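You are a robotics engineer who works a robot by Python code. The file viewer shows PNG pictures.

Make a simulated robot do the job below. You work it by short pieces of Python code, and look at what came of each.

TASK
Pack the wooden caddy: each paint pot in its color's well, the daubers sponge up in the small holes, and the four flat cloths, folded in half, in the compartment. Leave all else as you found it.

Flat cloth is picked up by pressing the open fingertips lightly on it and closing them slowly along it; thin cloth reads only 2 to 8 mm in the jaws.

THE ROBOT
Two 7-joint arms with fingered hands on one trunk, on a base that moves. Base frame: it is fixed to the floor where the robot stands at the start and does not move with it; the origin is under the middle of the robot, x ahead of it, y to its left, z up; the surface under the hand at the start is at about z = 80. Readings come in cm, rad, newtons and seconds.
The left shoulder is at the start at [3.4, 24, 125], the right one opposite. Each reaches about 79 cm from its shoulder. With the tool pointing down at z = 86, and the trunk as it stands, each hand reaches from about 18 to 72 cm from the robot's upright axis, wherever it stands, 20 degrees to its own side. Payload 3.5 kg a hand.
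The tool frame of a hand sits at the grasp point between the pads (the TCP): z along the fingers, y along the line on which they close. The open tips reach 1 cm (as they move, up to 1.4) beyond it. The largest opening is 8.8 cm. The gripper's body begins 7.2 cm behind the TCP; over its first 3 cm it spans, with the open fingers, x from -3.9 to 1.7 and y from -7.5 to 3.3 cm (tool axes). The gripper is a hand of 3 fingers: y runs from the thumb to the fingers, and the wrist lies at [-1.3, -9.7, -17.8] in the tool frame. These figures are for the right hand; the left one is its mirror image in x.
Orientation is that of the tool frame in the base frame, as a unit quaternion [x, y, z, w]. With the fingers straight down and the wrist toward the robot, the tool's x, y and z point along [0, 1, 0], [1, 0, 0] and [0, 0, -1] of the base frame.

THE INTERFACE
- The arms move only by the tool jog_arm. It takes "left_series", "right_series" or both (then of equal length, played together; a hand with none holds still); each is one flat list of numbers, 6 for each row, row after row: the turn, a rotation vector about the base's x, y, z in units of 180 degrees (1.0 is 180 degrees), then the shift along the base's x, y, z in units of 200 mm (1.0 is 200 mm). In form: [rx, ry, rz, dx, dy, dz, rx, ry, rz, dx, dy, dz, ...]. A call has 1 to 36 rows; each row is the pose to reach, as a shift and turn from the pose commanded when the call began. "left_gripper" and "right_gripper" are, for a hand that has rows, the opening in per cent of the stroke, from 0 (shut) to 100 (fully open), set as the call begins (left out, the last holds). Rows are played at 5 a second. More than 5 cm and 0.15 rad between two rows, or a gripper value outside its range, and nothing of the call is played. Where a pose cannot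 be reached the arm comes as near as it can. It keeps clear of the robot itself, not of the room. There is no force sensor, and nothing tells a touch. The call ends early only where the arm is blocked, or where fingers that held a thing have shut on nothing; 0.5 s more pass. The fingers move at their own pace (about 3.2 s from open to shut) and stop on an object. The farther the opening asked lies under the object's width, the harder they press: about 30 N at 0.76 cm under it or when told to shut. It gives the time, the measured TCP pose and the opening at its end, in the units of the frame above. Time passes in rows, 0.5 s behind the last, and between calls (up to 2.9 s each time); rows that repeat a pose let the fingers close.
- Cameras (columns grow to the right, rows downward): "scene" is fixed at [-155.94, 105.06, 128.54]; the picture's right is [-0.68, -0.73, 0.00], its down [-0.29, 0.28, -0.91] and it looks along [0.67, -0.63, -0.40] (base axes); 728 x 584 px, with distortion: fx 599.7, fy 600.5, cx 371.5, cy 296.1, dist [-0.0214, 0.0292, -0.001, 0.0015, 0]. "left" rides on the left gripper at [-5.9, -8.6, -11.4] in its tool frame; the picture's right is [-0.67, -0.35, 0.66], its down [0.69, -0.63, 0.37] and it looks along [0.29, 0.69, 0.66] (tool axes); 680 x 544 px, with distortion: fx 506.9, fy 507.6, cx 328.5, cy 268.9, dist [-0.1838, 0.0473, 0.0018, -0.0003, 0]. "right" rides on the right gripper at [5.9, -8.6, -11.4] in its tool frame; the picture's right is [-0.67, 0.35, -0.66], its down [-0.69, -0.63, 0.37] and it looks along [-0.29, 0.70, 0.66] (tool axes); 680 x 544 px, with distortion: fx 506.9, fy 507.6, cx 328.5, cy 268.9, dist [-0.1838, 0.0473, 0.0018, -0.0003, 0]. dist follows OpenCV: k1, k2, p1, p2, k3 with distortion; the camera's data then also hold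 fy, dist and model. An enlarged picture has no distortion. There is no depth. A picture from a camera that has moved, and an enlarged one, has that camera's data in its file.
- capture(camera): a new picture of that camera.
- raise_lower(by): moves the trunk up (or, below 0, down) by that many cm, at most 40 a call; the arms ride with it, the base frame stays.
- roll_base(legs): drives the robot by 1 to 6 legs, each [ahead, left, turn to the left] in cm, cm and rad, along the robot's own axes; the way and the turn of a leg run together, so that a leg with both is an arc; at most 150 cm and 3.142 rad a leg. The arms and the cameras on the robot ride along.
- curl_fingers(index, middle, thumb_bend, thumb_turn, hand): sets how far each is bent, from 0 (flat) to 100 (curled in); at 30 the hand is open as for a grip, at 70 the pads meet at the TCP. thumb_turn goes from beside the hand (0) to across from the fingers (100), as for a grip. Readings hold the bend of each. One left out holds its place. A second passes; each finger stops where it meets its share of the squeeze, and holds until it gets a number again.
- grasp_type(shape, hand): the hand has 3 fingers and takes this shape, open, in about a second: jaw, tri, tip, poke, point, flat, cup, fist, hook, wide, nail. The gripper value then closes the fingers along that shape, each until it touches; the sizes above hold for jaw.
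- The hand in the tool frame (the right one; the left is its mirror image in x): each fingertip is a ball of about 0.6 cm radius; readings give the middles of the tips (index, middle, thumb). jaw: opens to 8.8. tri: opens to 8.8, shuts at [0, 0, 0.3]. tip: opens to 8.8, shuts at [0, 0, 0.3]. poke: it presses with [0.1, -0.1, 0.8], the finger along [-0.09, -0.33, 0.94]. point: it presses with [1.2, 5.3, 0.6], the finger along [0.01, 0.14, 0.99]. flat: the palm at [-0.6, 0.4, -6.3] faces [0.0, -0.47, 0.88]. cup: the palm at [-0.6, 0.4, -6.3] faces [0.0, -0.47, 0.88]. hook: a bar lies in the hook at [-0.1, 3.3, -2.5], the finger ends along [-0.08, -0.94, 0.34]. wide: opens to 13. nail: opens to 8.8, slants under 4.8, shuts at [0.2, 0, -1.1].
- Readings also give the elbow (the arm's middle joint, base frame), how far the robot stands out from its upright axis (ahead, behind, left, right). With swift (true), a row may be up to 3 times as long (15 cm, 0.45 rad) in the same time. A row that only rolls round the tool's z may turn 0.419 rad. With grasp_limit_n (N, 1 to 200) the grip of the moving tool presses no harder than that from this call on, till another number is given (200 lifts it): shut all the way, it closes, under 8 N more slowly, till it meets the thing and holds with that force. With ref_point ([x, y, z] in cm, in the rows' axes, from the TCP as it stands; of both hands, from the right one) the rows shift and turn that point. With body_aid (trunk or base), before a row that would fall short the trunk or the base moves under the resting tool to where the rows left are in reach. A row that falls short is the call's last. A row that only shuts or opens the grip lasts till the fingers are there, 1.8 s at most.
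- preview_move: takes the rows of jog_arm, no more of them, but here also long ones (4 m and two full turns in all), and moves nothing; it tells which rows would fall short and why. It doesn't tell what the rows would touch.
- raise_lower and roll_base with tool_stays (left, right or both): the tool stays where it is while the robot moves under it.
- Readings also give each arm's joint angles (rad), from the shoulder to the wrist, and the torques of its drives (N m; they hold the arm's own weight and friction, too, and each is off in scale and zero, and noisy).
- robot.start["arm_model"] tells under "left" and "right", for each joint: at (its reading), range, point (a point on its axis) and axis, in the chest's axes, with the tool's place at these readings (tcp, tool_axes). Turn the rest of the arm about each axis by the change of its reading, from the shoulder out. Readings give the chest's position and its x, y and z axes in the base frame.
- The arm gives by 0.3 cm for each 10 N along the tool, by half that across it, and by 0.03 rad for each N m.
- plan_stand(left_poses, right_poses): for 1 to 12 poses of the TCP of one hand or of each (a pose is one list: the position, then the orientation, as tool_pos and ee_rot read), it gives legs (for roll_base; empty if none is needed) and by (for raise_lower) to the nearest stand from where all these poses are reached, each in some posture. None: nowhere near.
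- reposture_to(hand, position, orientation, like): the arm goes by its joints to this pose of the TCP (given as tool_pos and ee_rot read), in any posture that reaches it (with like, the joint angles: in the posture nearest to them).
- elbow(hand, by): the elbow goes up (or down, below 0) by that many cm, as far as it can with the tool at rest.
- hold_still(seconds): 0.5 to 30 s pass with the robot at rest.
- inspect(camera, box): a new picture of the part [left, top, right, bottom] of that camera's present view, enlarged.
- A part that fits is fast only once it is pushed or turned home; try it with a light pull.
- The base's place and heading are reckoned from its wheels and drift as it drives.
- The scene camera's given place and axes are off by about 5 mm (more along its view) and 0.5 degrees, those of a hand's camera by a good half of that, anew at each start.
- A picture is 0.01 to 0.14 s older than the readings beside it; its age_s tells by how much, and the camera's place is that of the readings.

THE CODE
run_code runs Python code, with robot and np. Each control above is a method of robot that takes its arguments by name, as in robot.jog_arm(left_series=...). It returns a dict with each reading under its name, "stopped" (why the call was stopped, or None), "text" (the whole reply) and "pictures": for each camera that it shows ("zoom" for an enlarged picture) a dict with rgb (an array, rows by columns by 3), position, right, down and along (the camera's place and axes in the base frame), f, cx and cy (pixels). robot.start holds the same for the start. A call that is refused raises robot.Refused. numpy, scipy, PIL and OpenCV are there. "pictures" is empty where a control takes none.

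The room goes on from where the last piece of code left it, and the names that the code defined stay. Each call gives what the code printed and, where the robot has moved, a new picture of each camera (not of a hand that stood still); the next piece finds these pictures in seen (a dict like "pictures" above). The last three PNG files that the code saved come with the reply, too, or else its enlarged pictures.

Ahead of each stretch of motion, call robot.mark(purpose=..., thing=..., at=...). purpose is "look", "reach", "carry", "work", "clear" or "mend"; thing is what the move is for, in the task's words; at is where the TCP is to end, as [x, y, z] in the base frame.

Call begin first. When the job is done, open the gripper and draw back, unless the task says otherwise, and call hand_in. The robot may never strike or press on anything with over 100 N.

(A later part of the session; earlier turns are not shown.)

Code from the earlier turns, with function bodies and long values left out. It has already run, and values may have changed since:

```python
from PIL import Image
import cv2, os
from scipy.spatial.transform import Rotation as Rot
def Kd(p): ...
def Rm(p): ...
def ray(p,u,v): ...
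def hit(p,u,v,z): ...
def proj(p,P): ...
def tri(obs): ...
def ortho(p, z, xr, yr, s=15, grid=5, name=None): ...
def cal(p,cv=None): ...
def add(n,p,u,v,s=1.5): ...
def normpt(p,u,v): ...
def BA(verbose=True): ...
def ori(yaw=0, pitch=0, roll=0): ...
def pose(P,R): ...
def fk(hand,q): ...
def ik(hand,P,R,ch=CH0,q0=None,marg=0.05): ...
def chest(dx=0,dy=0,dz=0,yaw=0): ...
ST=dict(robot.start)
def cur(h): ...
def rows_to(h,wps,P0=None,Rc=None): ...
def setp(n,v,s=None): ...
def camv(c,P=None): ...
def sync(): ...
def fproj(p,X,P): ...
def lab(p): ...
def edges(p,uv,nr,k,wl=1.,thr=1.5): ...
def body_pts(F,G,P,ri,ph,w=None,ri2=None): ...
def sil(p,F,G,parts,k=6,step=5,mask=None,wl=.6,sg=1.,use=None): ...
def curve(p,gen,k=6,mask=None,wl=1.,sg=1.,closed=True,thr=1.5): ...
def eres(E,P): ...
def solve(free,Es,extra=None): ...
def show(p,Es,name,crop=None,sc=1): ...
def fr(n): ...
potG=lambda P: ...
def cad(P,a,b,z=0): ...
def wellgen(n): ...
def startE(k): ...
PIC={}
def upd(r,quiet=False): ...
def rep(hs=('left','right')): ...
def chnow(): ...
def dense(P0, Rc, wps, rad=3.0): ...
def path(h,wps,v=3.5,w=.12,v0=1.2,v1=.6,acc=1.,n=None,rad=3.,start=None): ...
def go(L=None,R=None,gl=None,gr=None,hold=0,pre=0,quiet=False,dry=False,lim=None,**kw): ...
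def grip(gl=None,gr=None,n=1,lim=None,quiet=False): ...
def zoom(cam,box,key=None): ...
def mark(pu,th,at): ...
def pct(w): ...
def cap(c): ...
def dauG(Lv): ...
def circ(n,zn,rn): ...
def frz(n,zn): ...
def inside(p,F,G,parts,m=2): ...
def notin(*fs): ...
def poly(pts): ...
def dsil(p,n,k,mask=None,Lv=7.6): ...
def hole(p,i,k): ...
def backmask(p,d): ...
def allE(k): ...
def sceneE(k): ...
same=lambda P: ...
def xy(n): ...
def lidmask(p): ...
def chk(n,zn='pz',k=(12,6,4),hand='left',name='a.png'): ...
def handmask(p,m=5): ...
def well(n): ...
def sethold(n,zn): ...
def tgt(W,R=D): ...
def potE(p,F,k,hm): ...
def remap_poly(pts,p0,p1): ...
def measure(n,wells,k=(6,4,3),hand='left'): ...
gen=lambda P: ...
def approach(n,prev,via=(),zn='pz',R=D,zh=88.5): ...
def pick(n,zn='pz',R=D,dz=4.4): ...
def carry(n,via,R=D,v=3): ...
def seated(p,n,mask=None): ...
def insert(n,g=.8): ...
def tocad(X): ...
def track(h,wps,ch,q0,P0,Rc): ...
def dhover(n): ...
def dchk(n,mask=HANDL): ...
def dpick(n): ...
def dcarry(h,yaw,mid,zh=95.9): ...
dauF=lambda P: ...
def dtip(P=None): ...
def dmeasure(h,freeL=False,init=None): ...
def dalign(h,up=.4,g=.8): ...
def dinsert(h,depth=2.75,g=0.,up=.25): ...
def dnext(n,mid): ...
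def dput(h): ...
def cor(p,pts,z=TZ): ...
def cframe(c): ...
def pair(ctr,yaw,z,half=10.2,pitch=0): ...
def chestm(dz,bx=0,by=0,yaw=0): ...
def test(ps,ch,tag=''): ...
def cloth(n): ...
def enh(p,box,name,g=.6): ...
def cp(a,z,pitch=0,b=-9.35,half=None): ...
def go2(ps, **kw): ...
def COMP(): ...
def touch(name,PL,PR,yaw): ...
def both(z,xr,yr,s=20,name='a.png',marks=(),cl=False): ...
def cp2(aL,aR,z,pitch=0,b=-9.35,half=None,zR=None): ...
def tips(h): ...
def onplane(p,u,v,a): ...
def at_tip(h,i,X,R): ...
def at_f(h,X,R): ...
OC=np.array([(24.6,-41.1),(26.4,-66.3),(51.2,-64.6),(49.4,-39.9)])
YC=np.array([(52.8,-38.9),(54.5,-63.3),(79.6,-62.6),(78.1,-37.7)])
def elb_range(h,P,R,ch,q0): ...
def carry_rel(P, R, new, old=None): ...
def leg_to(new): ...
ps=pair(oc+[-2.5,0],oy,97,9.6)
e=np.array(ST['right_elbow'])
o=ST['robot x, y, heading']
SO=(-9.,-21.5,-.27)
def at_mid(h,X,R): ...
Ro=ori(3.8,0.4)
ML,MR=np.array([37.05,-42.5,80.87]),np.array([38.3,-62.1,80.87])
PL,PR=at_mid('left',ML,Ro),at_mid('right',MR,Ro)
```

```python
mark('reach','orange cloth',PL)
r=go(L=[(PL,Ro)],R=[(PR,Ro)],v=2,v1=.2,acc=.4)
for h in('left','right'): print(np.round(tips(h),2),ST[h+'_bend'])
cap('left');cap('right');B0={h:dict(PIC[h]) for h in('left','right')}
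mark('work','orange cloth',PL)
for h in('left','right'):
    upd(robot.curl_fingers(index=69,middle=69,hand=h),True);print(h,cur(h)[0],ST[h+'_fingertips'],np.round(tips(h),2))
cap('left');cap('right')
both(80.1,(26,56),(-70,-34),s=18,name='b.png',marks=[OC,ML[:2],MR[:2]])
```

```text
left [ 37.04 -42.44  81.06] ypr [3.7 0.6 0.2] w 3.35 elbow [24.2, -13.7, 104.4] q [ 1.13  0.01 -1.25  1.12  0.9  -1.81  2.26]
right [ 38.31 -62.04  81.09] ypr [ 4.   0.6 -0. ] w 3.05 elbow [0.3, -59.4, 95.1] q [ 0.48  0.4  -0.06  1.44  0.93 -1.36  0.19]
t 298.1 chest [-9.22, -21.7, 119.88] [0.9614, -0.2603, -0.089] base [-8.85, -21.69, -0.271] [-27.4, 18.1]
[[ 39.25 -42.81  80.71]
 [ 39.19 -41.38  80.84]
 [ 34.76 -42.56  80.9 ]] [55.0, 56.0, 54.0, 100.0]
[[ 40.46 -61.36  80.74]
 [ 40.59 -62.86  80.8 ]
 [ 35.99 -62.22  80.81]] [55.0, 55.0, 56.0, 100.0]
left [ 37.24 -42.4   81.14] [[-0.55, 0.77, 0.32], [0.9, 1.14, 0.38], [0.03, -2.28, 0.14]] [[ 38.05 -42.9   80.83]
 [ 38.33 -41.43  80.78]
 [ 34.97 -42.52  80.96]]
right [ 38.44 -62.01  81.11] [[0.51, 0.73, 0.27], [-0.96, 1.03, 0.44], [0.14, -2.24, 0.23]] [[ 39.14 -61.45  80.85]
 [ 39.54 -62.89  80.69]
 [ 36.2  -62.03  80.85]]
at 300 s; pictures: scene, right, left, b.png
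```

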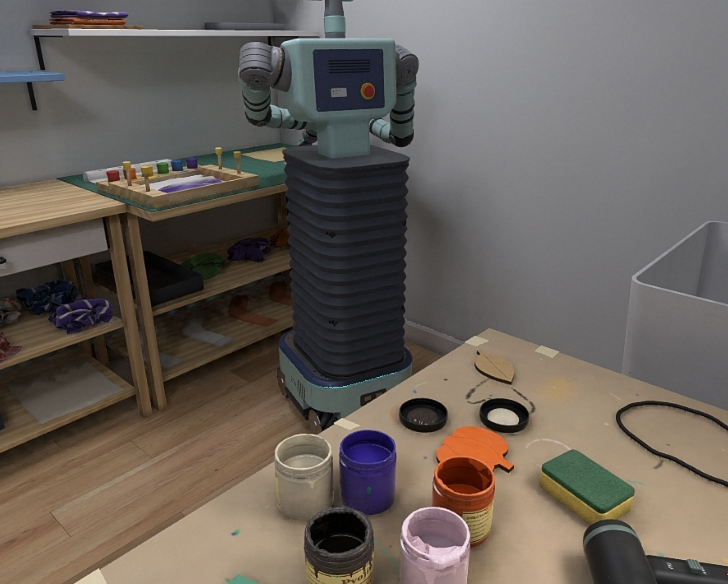

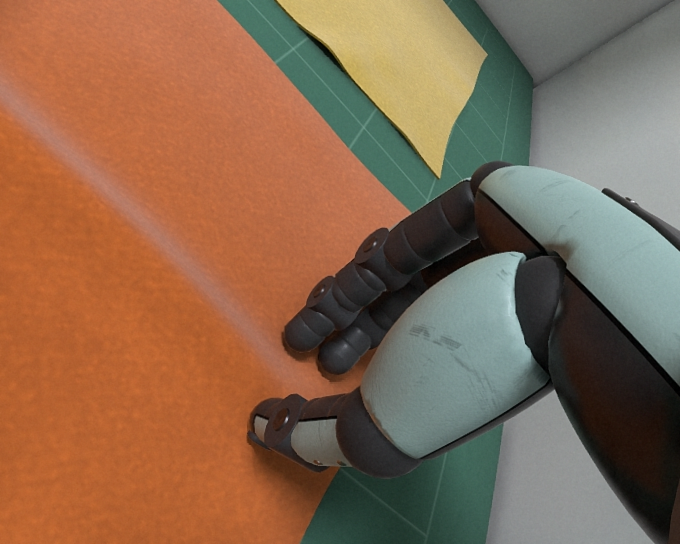

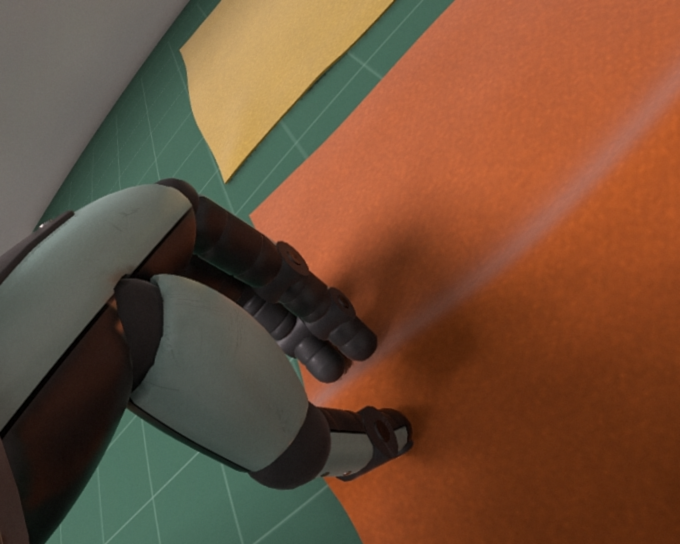

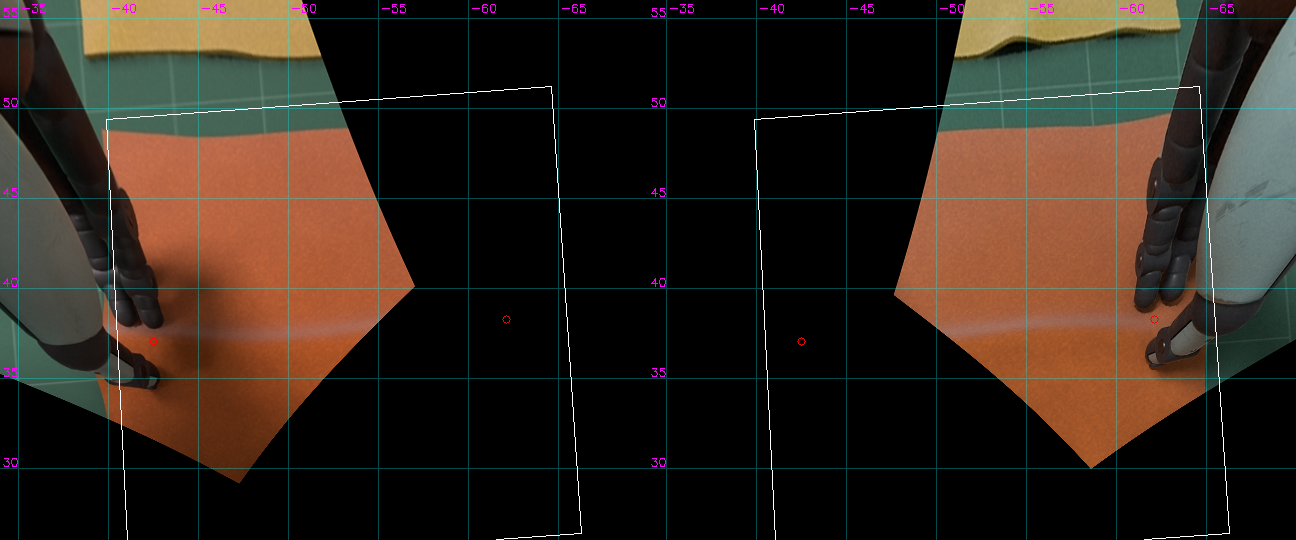

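```python
def tilt_about_f(h,deg):
    P,R=cur(h);X=np.mean(tips(h)[:2],0);yaw=3.8;ax=Rot.from_euler('z',yaw,degrees=True).apply([0,-1,0]);dR=Rot.from_rotvec(ax*np.radians(deg));return (X+dR.apply(P-X),dR*R)
go(L=[tilt_about_f('left',3.3)],R=[tilt_about_f('right',1.8)],v=1,quiet=True)
for h in('left','right'): print(np.round(tips(h),2))
for h in('left','right'):
    upd(robot.curl_fingers(thumb_bend=78,hand=h),True);print(h,cur(h)[0],ST[h+'_gripper_width'],ST[h+'_fingertips'],np.round(tips(h),2))
cap('left');cap('right')
both(80.1,(26,56),(-70,-34),s=18,name='b.png',marks=[OC,ML[:2],MR[:2]])
zl=zoom('left',[260,260,460,460]);zr=zoom('right',[210,260,410,460])
Image.fromarray(np.hstack([zl['rgb'],zr['rgb']])).save('a.png')
```

```text
[[ 37.81 -42.95  80.88]
 [ 37.68 -41.53  80.89]
 [ 34.86 -42.58  80.86]]
[[ 38.97 -61.46  80.87]
 [ 39.02 -62.88  80.83]
 [ 36.06 -62.17  80.89]]
left [ 37.05 -42.45  81.08] 0.0 [[-0.49, 1.23, 0.34], [0.85, 0.78, 0.26], [-0.33, -0.28, 0.1]] [[ 38.33 -42.86  80.82]
 [ 37.79 -41.55  80.88]
 [ 36.8  -42.8   80.96]]
right [ 38.25 -62.04  81.03] 0.0 [[0.53, 0.66, 0.41], [-0.91, 0.67, 0.31], [0.31, -0.03, 0.01]] [[ 38.89 -61.46  80.65]
 [ 39.   -62.9   80.75]
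 [ 38.2  -61.73  81.02]]
at 303 s; pictures: scene, right, left, b.png, a.png
```

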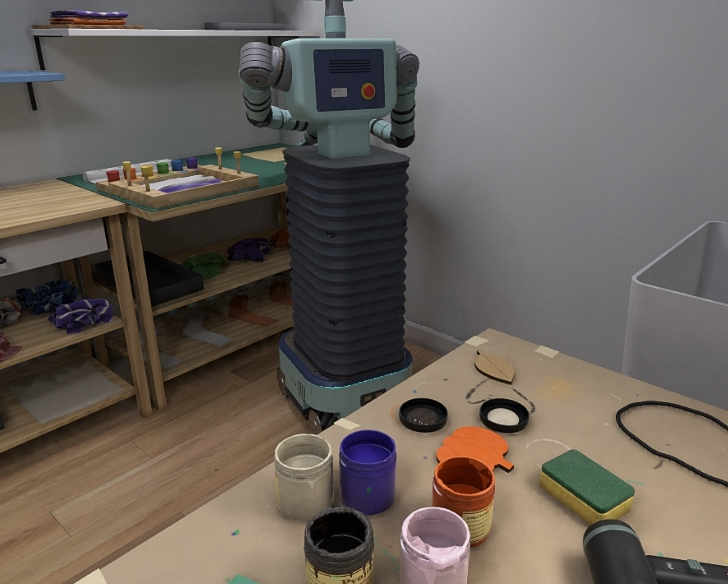

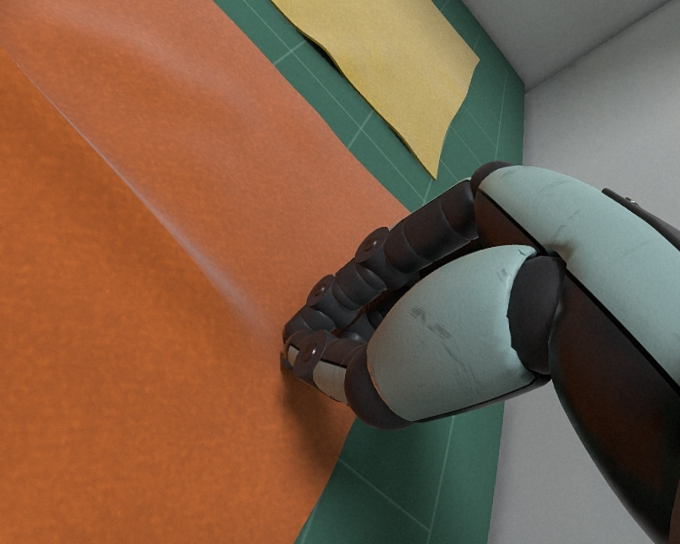

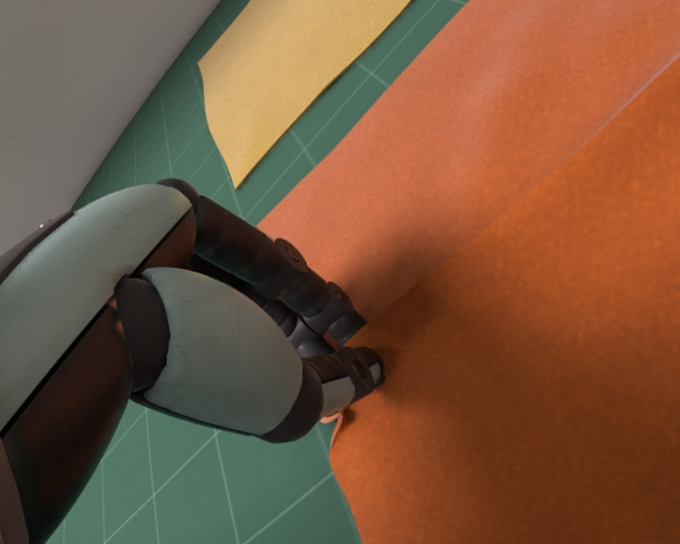

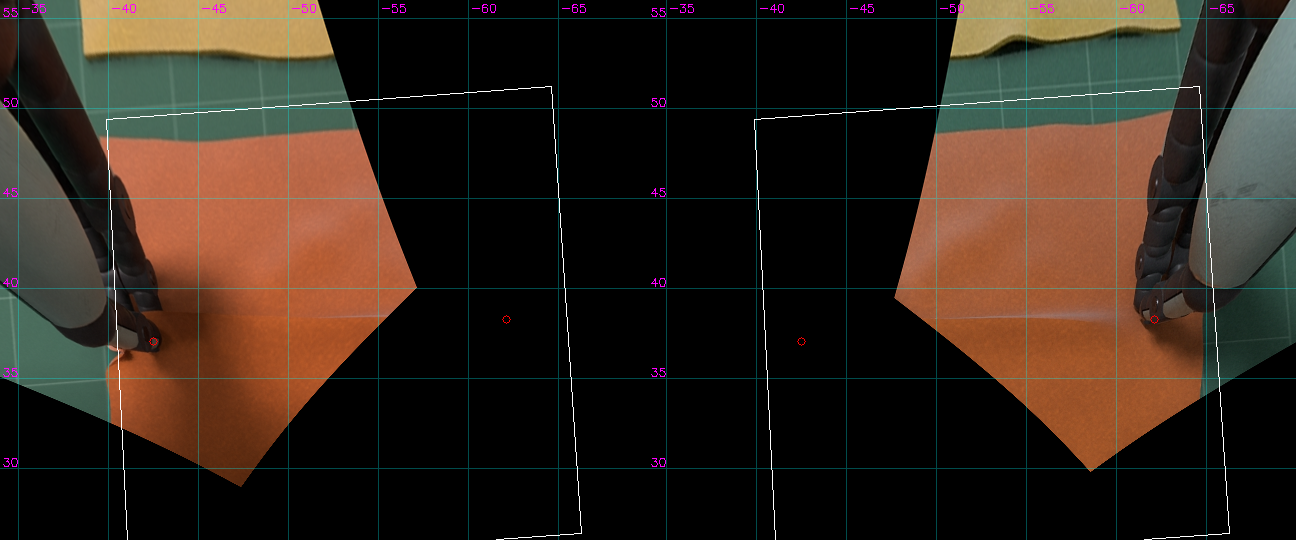

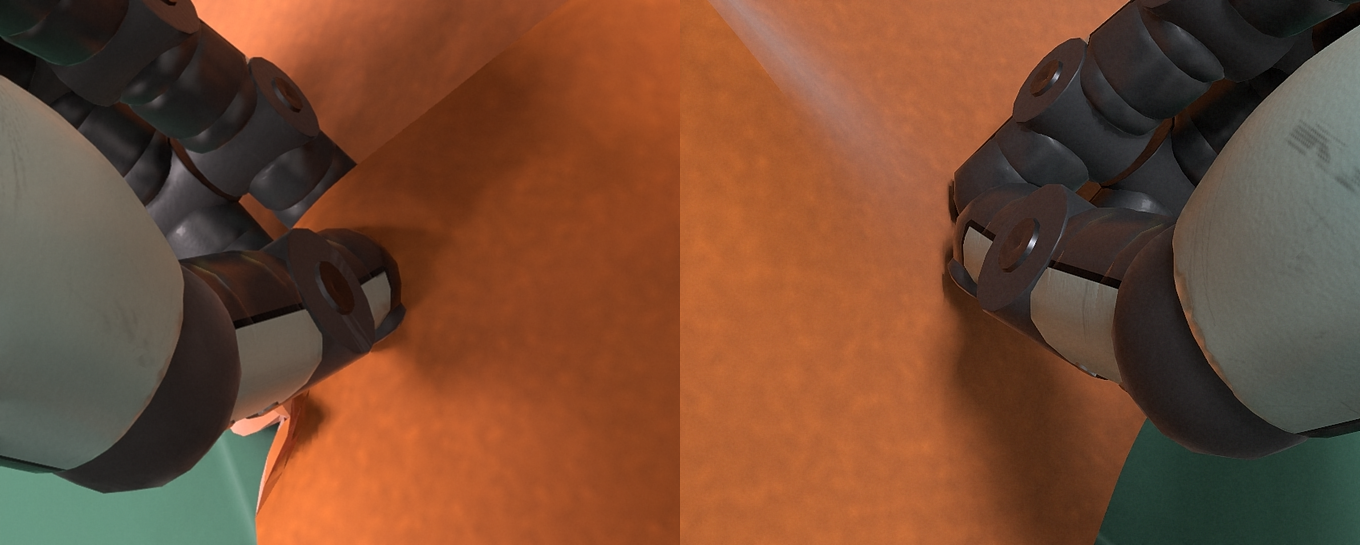

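```python
P,R=cur('right')
mark('mend','orange cloth',P+[-2,0,0])
go(R=[(P+[0,0,1.0],R,.4),(P+[-2.2,-.15,1.5],R)],v=1.2,quiet=True)
upd(robot.curl_fingers(index=40,middle=40,thumb_bend=69,hand='right'),True);print(cur('right')[0],ST['right_fingertips'],np.round(tips('right'),2))
cap('left');cap('right')
both(80.1,(26,56),(-70,-34),s=18,name='b.png',marks=[OC]+[t[:2] for t in tips('right')])
```

```text
[ 36.14 -62.24  82.41] [[0.46, 3.83, 0.39], [-0.95, 3.99, 0.3], [0.25, -0.89, 0.18]] [[ 39.94 -61.5   82.16]
 [ 40.2  -62.9   82.26]
 [ 35.24 -62.05  82.2 ]]
at 305 s; pictures: scene, right, b.png
```

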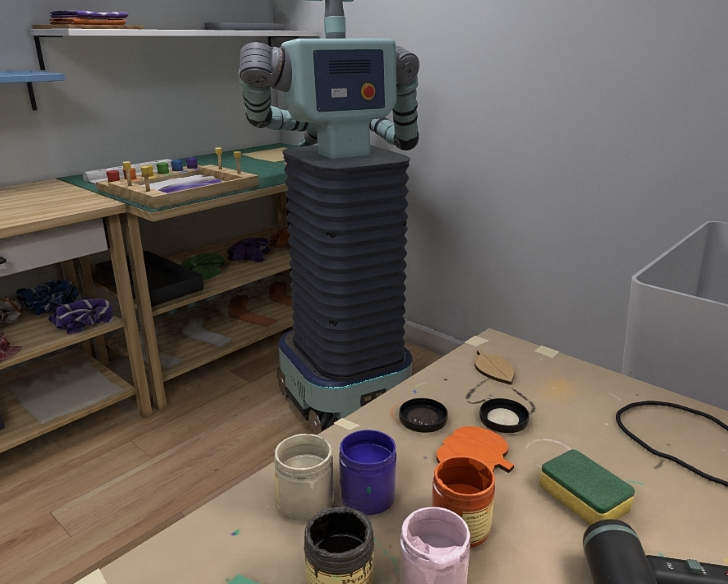

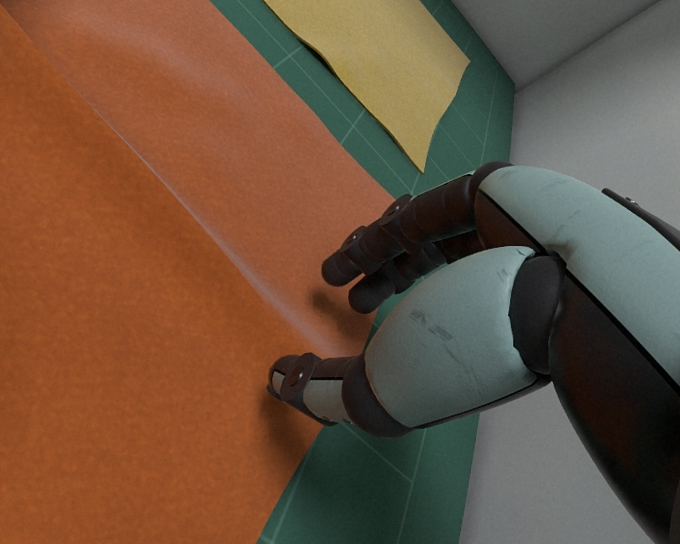

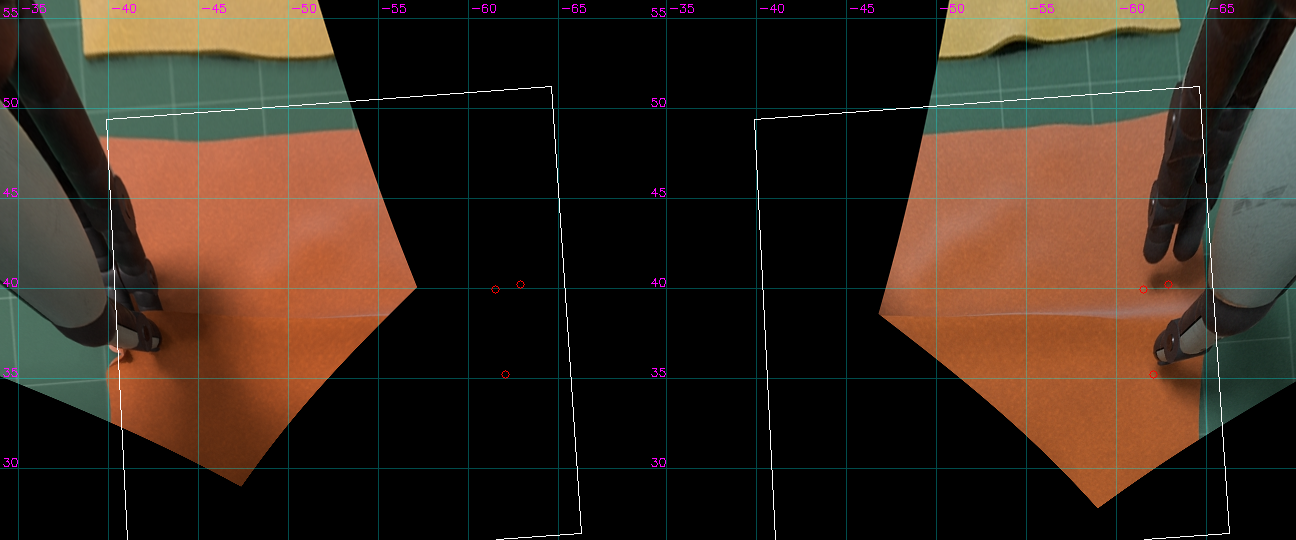

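```python
Rr=ori(3.8,2.8)
PR=at_tip('right',2,(35.5,-62.05,80.53),Rr)
mark('mend','orange cloth',PR)
go(R=[(PR,Rr)],v=1.,v1=.2,acc=.35,quiet=True);print(PR,cur('right')[0],np.round(tips('right'),2))
upd(robot.curl_fingers(index=62,middle=62,hand='right'),True);print(cur('right')[0],ST['right_fingertips'],np.round(tips('right'),2))
cap('left');cap('right')
both(80.1,(26,56),(-70,-34),s=18,name='b.png',marks=[OC]+[t[:2] for t in tips('right')])
```

```text
[ 36.39477795 -62.24111976  80.7532614 ] [ 36.29 -62.13  81.11] [[ 40.16 -61.34  80.96]
 [ 40.34 -62.82  81.  ]
 [ 35.38 -62.02  80.77]]
[ 36.3  -62.17  81.12] [[0.52, 1.45, 0.32], [-0.89, 1.51, 0.3], [0.17, -0.87, 0.29]] [[ 37.73 -61.56  80.87]
 [ 37.88 -62.96  80.89]
 [ 35.44 -62.05  80.79]]
at 307 s; pictures: scene, right, b.png
```

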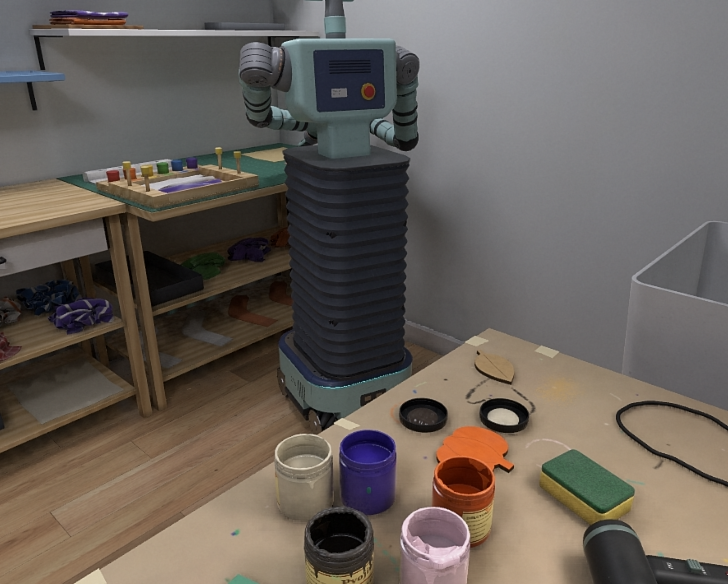

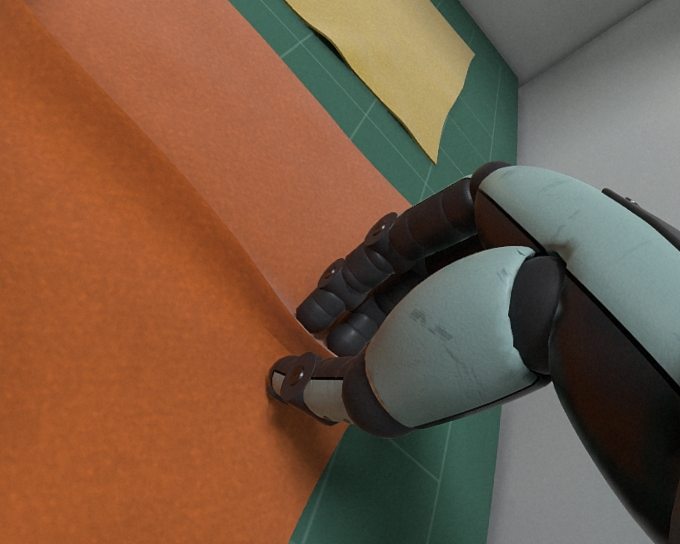

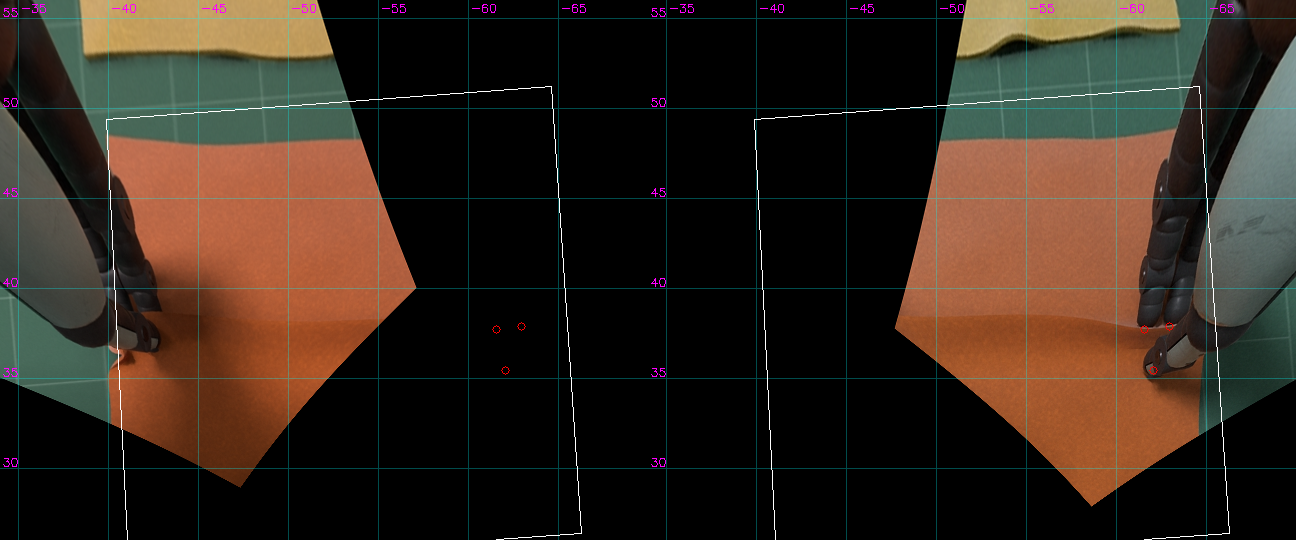

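```python
upd(robot.curl_fingers(index=77,middle=77,hand='right'),True);print(cur('right')[0],ST['right_gripper_width'],ST['right_fingertips'],np.round(tips('right'),2))
cap('left');cap('right')
both(80.1,(26,56),(-70,-34),s=18,name='b.png',marks=[OC]+[t[:2] for t in tips('right')])
zl=zoom('left',[260,260,460,460]);zr=zoom('right',[210,260,410,460])
Image.fromarray(np.hstack([zl['rgb'],zr['rgb']])).save('a.png')
```

```text
[ 36.48 -62.12  81.14] 0.0 [[0.17, 0.09, -0.25], [-0.88, -0.35, -0.79], [0.27, -0.99, 0.32]] [[ 36.55 -61.95  81.39]
 [ 36.15 -63.03  81.91]
 [ 35.49 -61.91  80.77]]
at 308 s; pictures: scene, right, b.png, a.png
```

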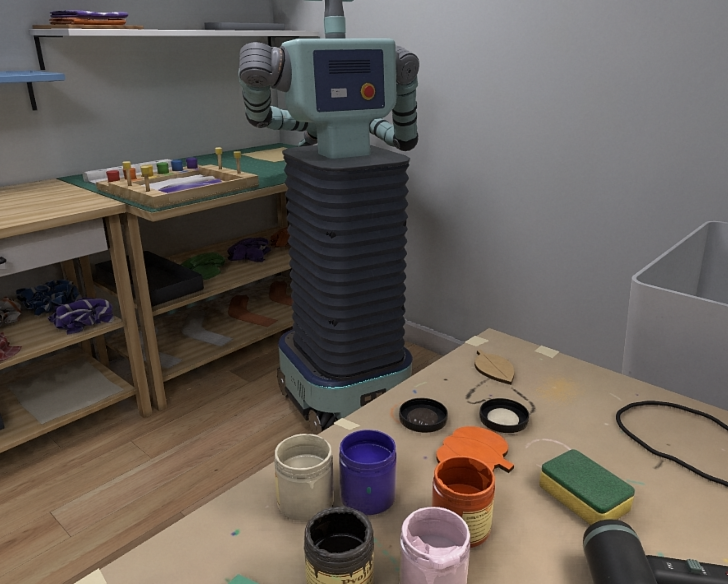

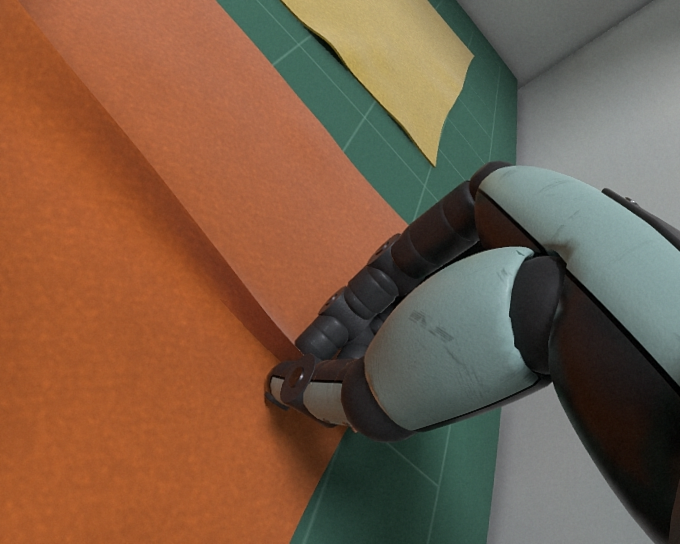

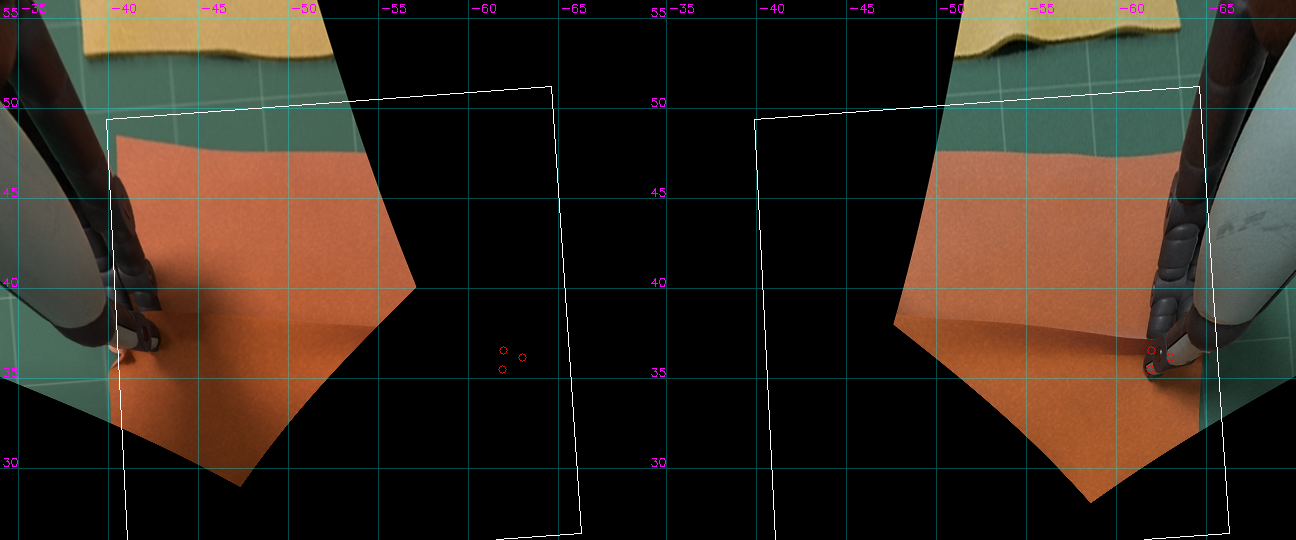

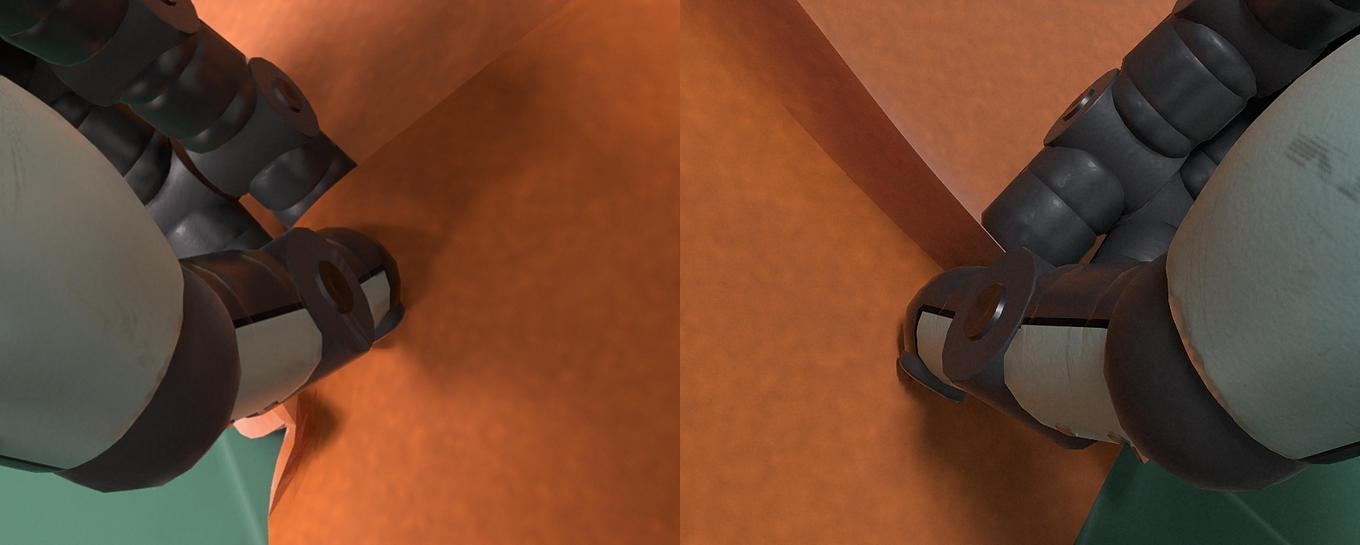

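```python
HALF=9.8
SF=(-10.2,-3.4,0.)
def cq(a,z,pitch=0,b=-9.3,dR=.75):
    (PL,R),(PR,_)=cp(a,z,pitch,b);y=R.apply([0,1,0]);return (PL-y*dR*.4,R),(PR+y*dR*.6,R)
S=[carry_rel(P,R,SF) for P,R in cq(5.3,101.5,18)];print(S[0][0],S[1][0])
R1=ori(3.8,3)
w1=((np.array([36.8,-42.35,87.]),R1),(np.array([37.6,-61.95,87.]),R1))
w2=((np.array([37.,-41.3,96.]),R1),(np.array([39.,-60.8,96.]),R1))
mark('carry','orange cloth',cq(-18,84,28)[0][0])
r=go2([(w1,2.),(w2,4.),(tuple(S),0)],v=2.6,v0=.4,acc=.5)
cap('left');cap('right');cap('scene')
z=zoom('scene',[200,90,340,200]);Image.fromarray(z['rgb']).save('c.png')
```

```text
[ 62.02602142 -13.4036936  101.4072949 ] [ 58.89994704 -32.76593637 101.63905765]
left [ 62.05 -13.47 101.24] ypr [-10.9  18.1  -0.2] w 0.0 elbow [29.0, 12.6, 113.5] q [ 1.07  0.97 -0.85  1.54  0.9  -1.19  1.3 ]
right [ 58.82 -32.96 101.22] ypr [-11.4  18.   -0.2] w 0.0 elbow [19.0, -45.4, 111.3] q [ 1.34  0.03 -0.67  0.87  0.48 -1.31  1.26]
t 313.5 chest [-8.92, -21.51, 119.8] [0.9612, -0.2603, -0.0916] base [-8.85, -21.69, -0.269] [-27.4, 18.1]
at 314 s; pictures: scene, right, left, c.png
```

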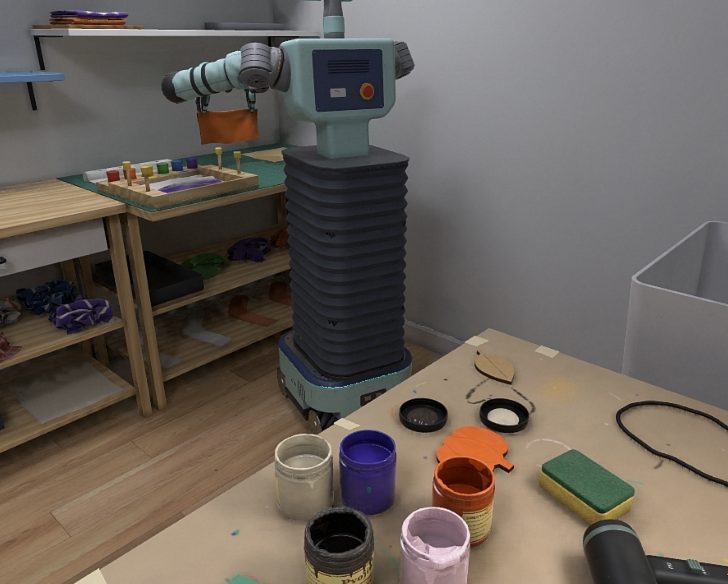

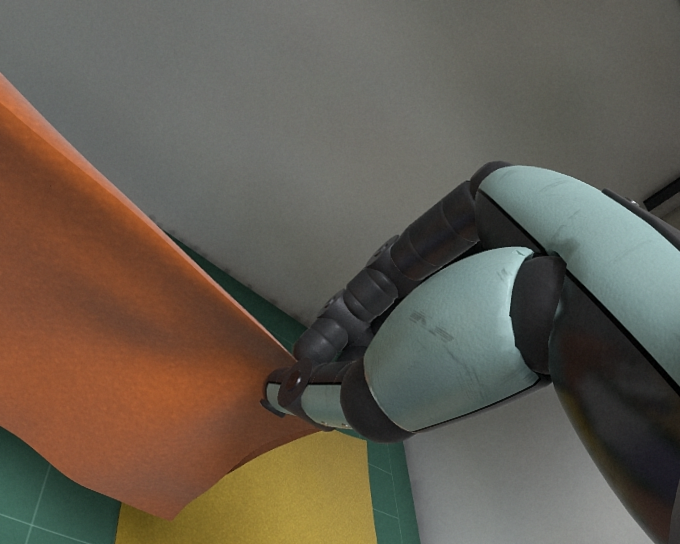

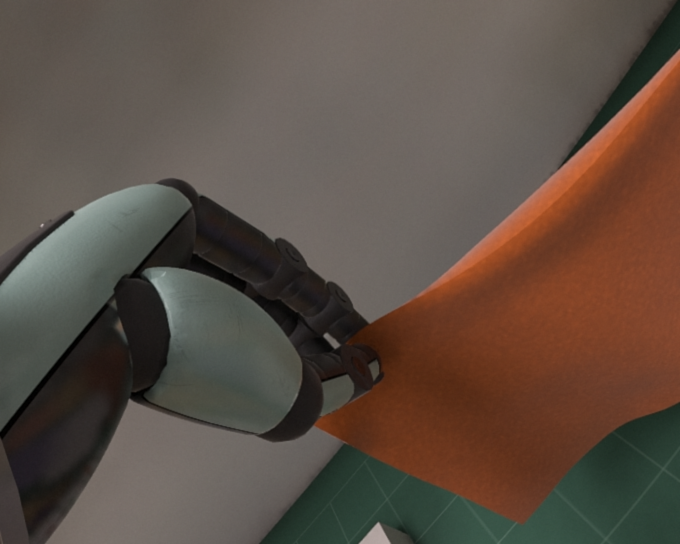

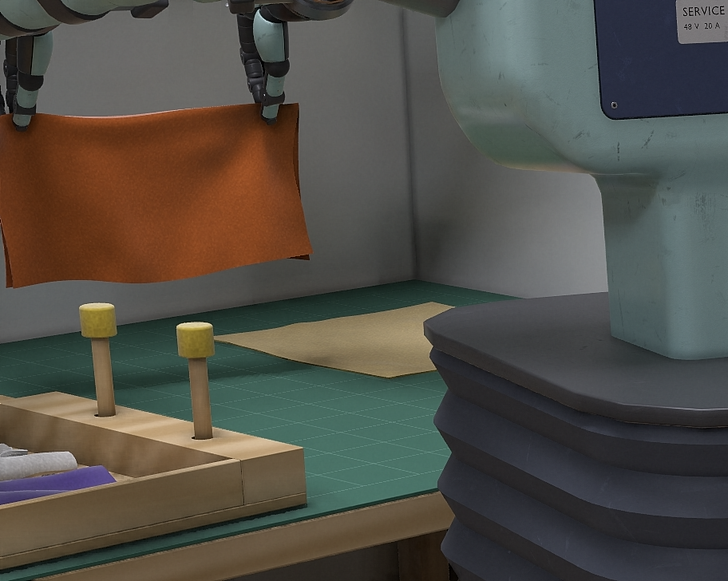

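```python
mark('carry','orange cloth',cq(-18,84,28)[0][0])
upd(robot.roll_base(legs=[leg_to(SF)]))
cap('left');cap('right');cap('scene')
z=zoom('scene',[110,90,270,220]);Image.fromarray(z['rgb']).save('c.png')
both(82.77,(40,70),(-10,35),s=14,name='b.png',marks=[COMP()])
print(tocad(cur('left')[0]),tocad(cur('right')[0]))
```

```text
left [ 55.81  23.6  101.16] ypr [ 4.6 18.2 -0.3] w 0.0 elbow [17.0, 39.8, 113.5] q [ 1.07  0.96 -0.85  1.54  0.9  -1.19  1.3 ]
right [ 57.9    3.97 101.24] ypr [ 4.1 18.  -0.2] w 0.0 elbow [22.9, -18.7, 111.3] q [ 1.34  0.03 -0.67  0.87  0.48 -1.31  1.25]
t 316.5 chest [-10.46, -3.06, 119.8] [0.9958, 0.0059, -0.0913] base [-10.71, -3.31, 0.005] [-27.4, 18.1]
[  4.92260305   0.68496658 101.16      ] [  5.5841422  -19.04489317 101.24      ]
at 317 s; pictures: scene, right, left, c.png, b.png
```

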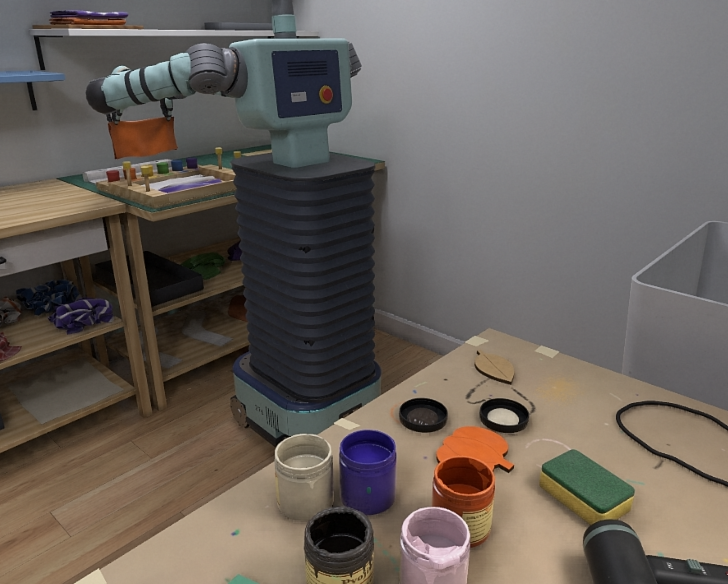

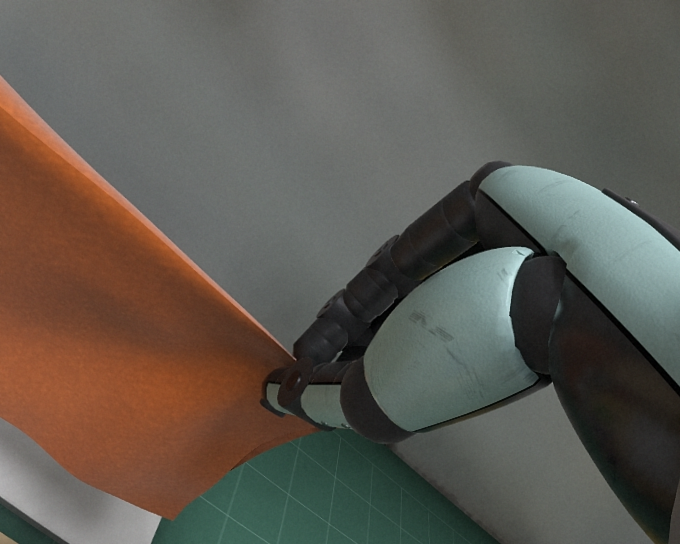

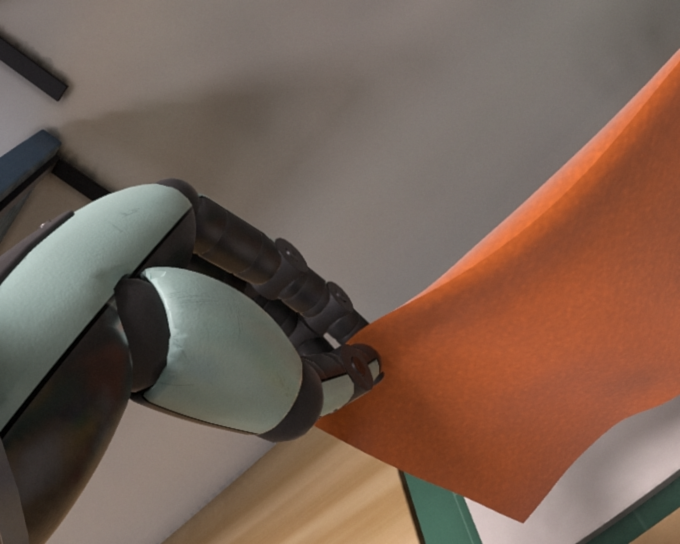

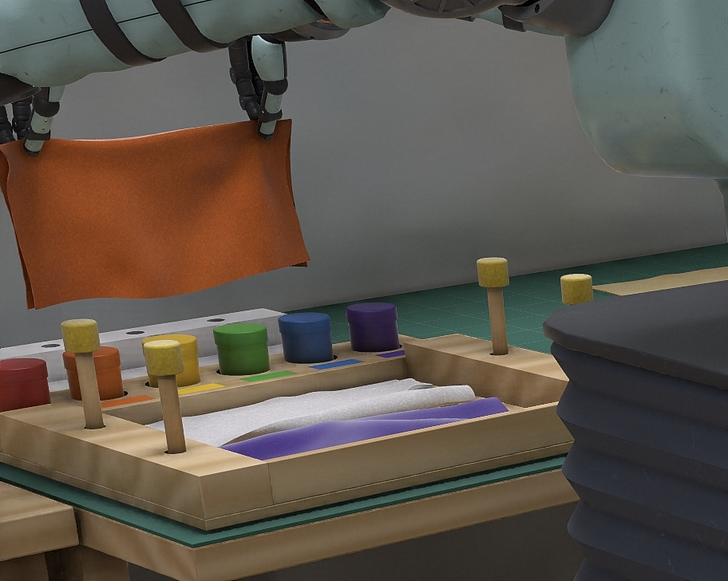

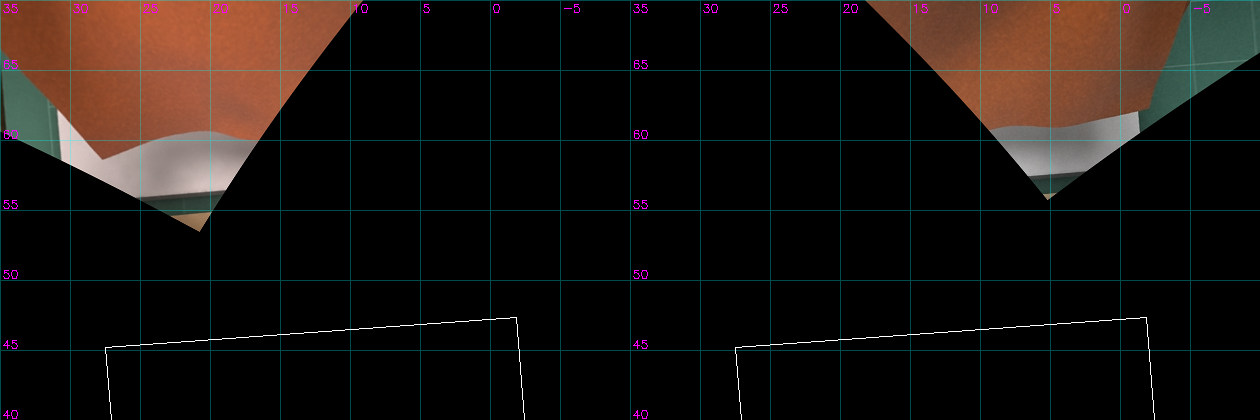

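```python
for h in('left','right'): print(h,proj(cal(z),np.array([tips(h)[2]])).round(0))
for s_,(h,uv) in [((35,309),('left',(524,521))),((310,261),('right',(170,520)))]:
    X=tri([(cal(z),*s_),(cal(PIC[h]),*uv)]);print(X,tocad(X[0]))
zz=zoom('scene',[150,105,185,130]);im=zz['rgb'].copy()
for t in tips('right'):
    u=proj(cal(zz),np.array([t]))[0];cv2.circle(im,(int(u[0]),int(u[1])),6,(255,0,0),2)
zz2=zoom('scene',[100,110,135,135]);im2=zz2['rgb'].copy()
for t in tips('left'):
    u=proj(cal(zz2),np.array([t]))[0];cv2.circle(im2,(int(u[0]),int(u[1])),6,(255,0,0),2)
Image.fromarray(np.hstack([im2,im])).save('a.png')
```

```text
left [[ 28. 144.]]
right [[261. 129.]]
(array([55.20641544, 25.01548741, 89.04407843]), [0.02, 0.02]) [ 4.42321391  2.14048348 89.04407843]
(array([58.24231004,  0.7133695 , 89.50345503]), [0.15, 0.15]) [  5.68948124 -22.3177699   89.50345503]
at 318 s; pictures: a.png
```

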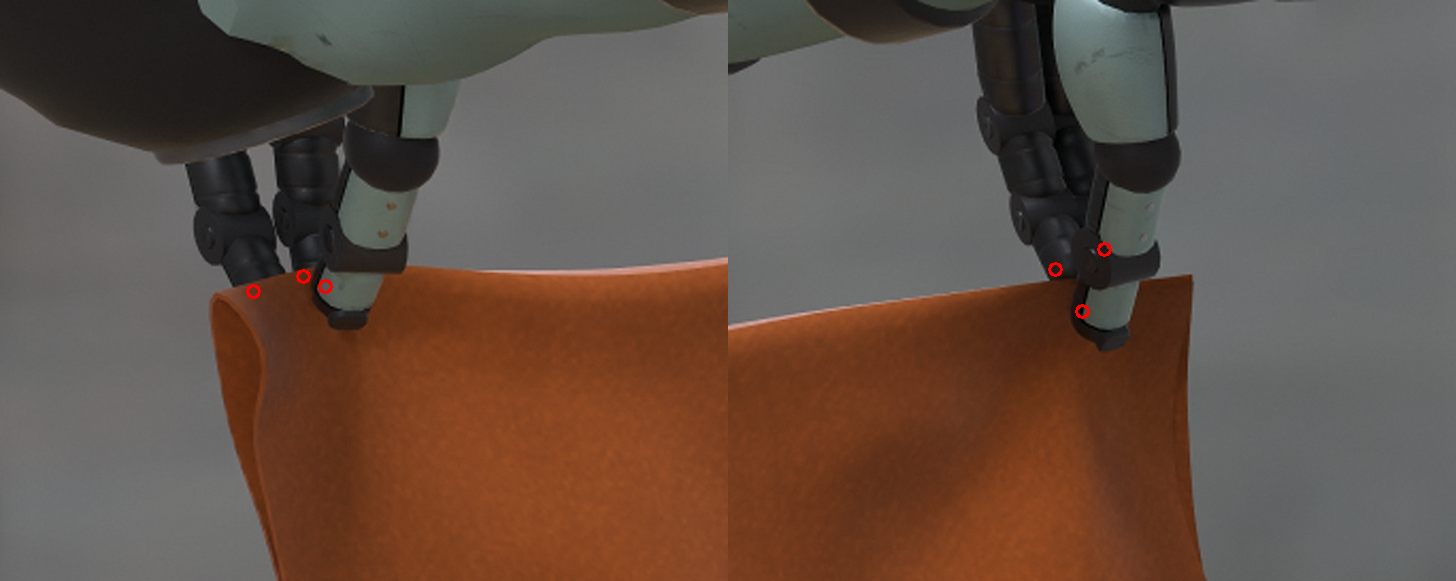

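```python
b=-9.0
way=[(cq(4.8,97.2,20,b),1.5),(cq(0.5,95.6,20,b),2.),(cq(-4,93.4,22,b),2.),(cq(-9,90.2,25,b),2.),(cq(-13.6,86.8,28,b),2.),(cq(-17.3,83.9,29,b),0)]
mark('carry','orange cloth',way[-1][0][0][0])
r=go2(way,v=1.7,v0=.5,v1=.4,acc=.5)
cap('right');cap('left');cap('scene')
both(81.6,(25,52),(-6,30),s=18,name='b.png',marks=[COMP()],cl=True)
z=zoom('scene',[120,120,260,220]);Image.fromarray(z['rgb']).save('c.png')
```

```text
left [33.36 22.01 83.81] ypr [ 4.  28.6  0.1] w 0.0 elbow [0.1, 44.6, 102.3] q [ 0.27  1.01 -0.89  2.13 -0.1  -1.25  1.89]
right [35.44  2.56 84.13] ypr [ 4.1 29.3  0.2] w 0.0 elbow [8.8, -27.2, 93.2] q [ 0.56  0.13 -1.08  1.66 -0.16 -1.56  1.73]
t 323.3 chest [-10.63, -3.22, 119.76] [0.9959, 0.0058, -0.09] base [-10.7, -3.33, 0.003] [-27.4, 18.1]
at 323 s; pictures: scene, right, left, b.png, c.png
```

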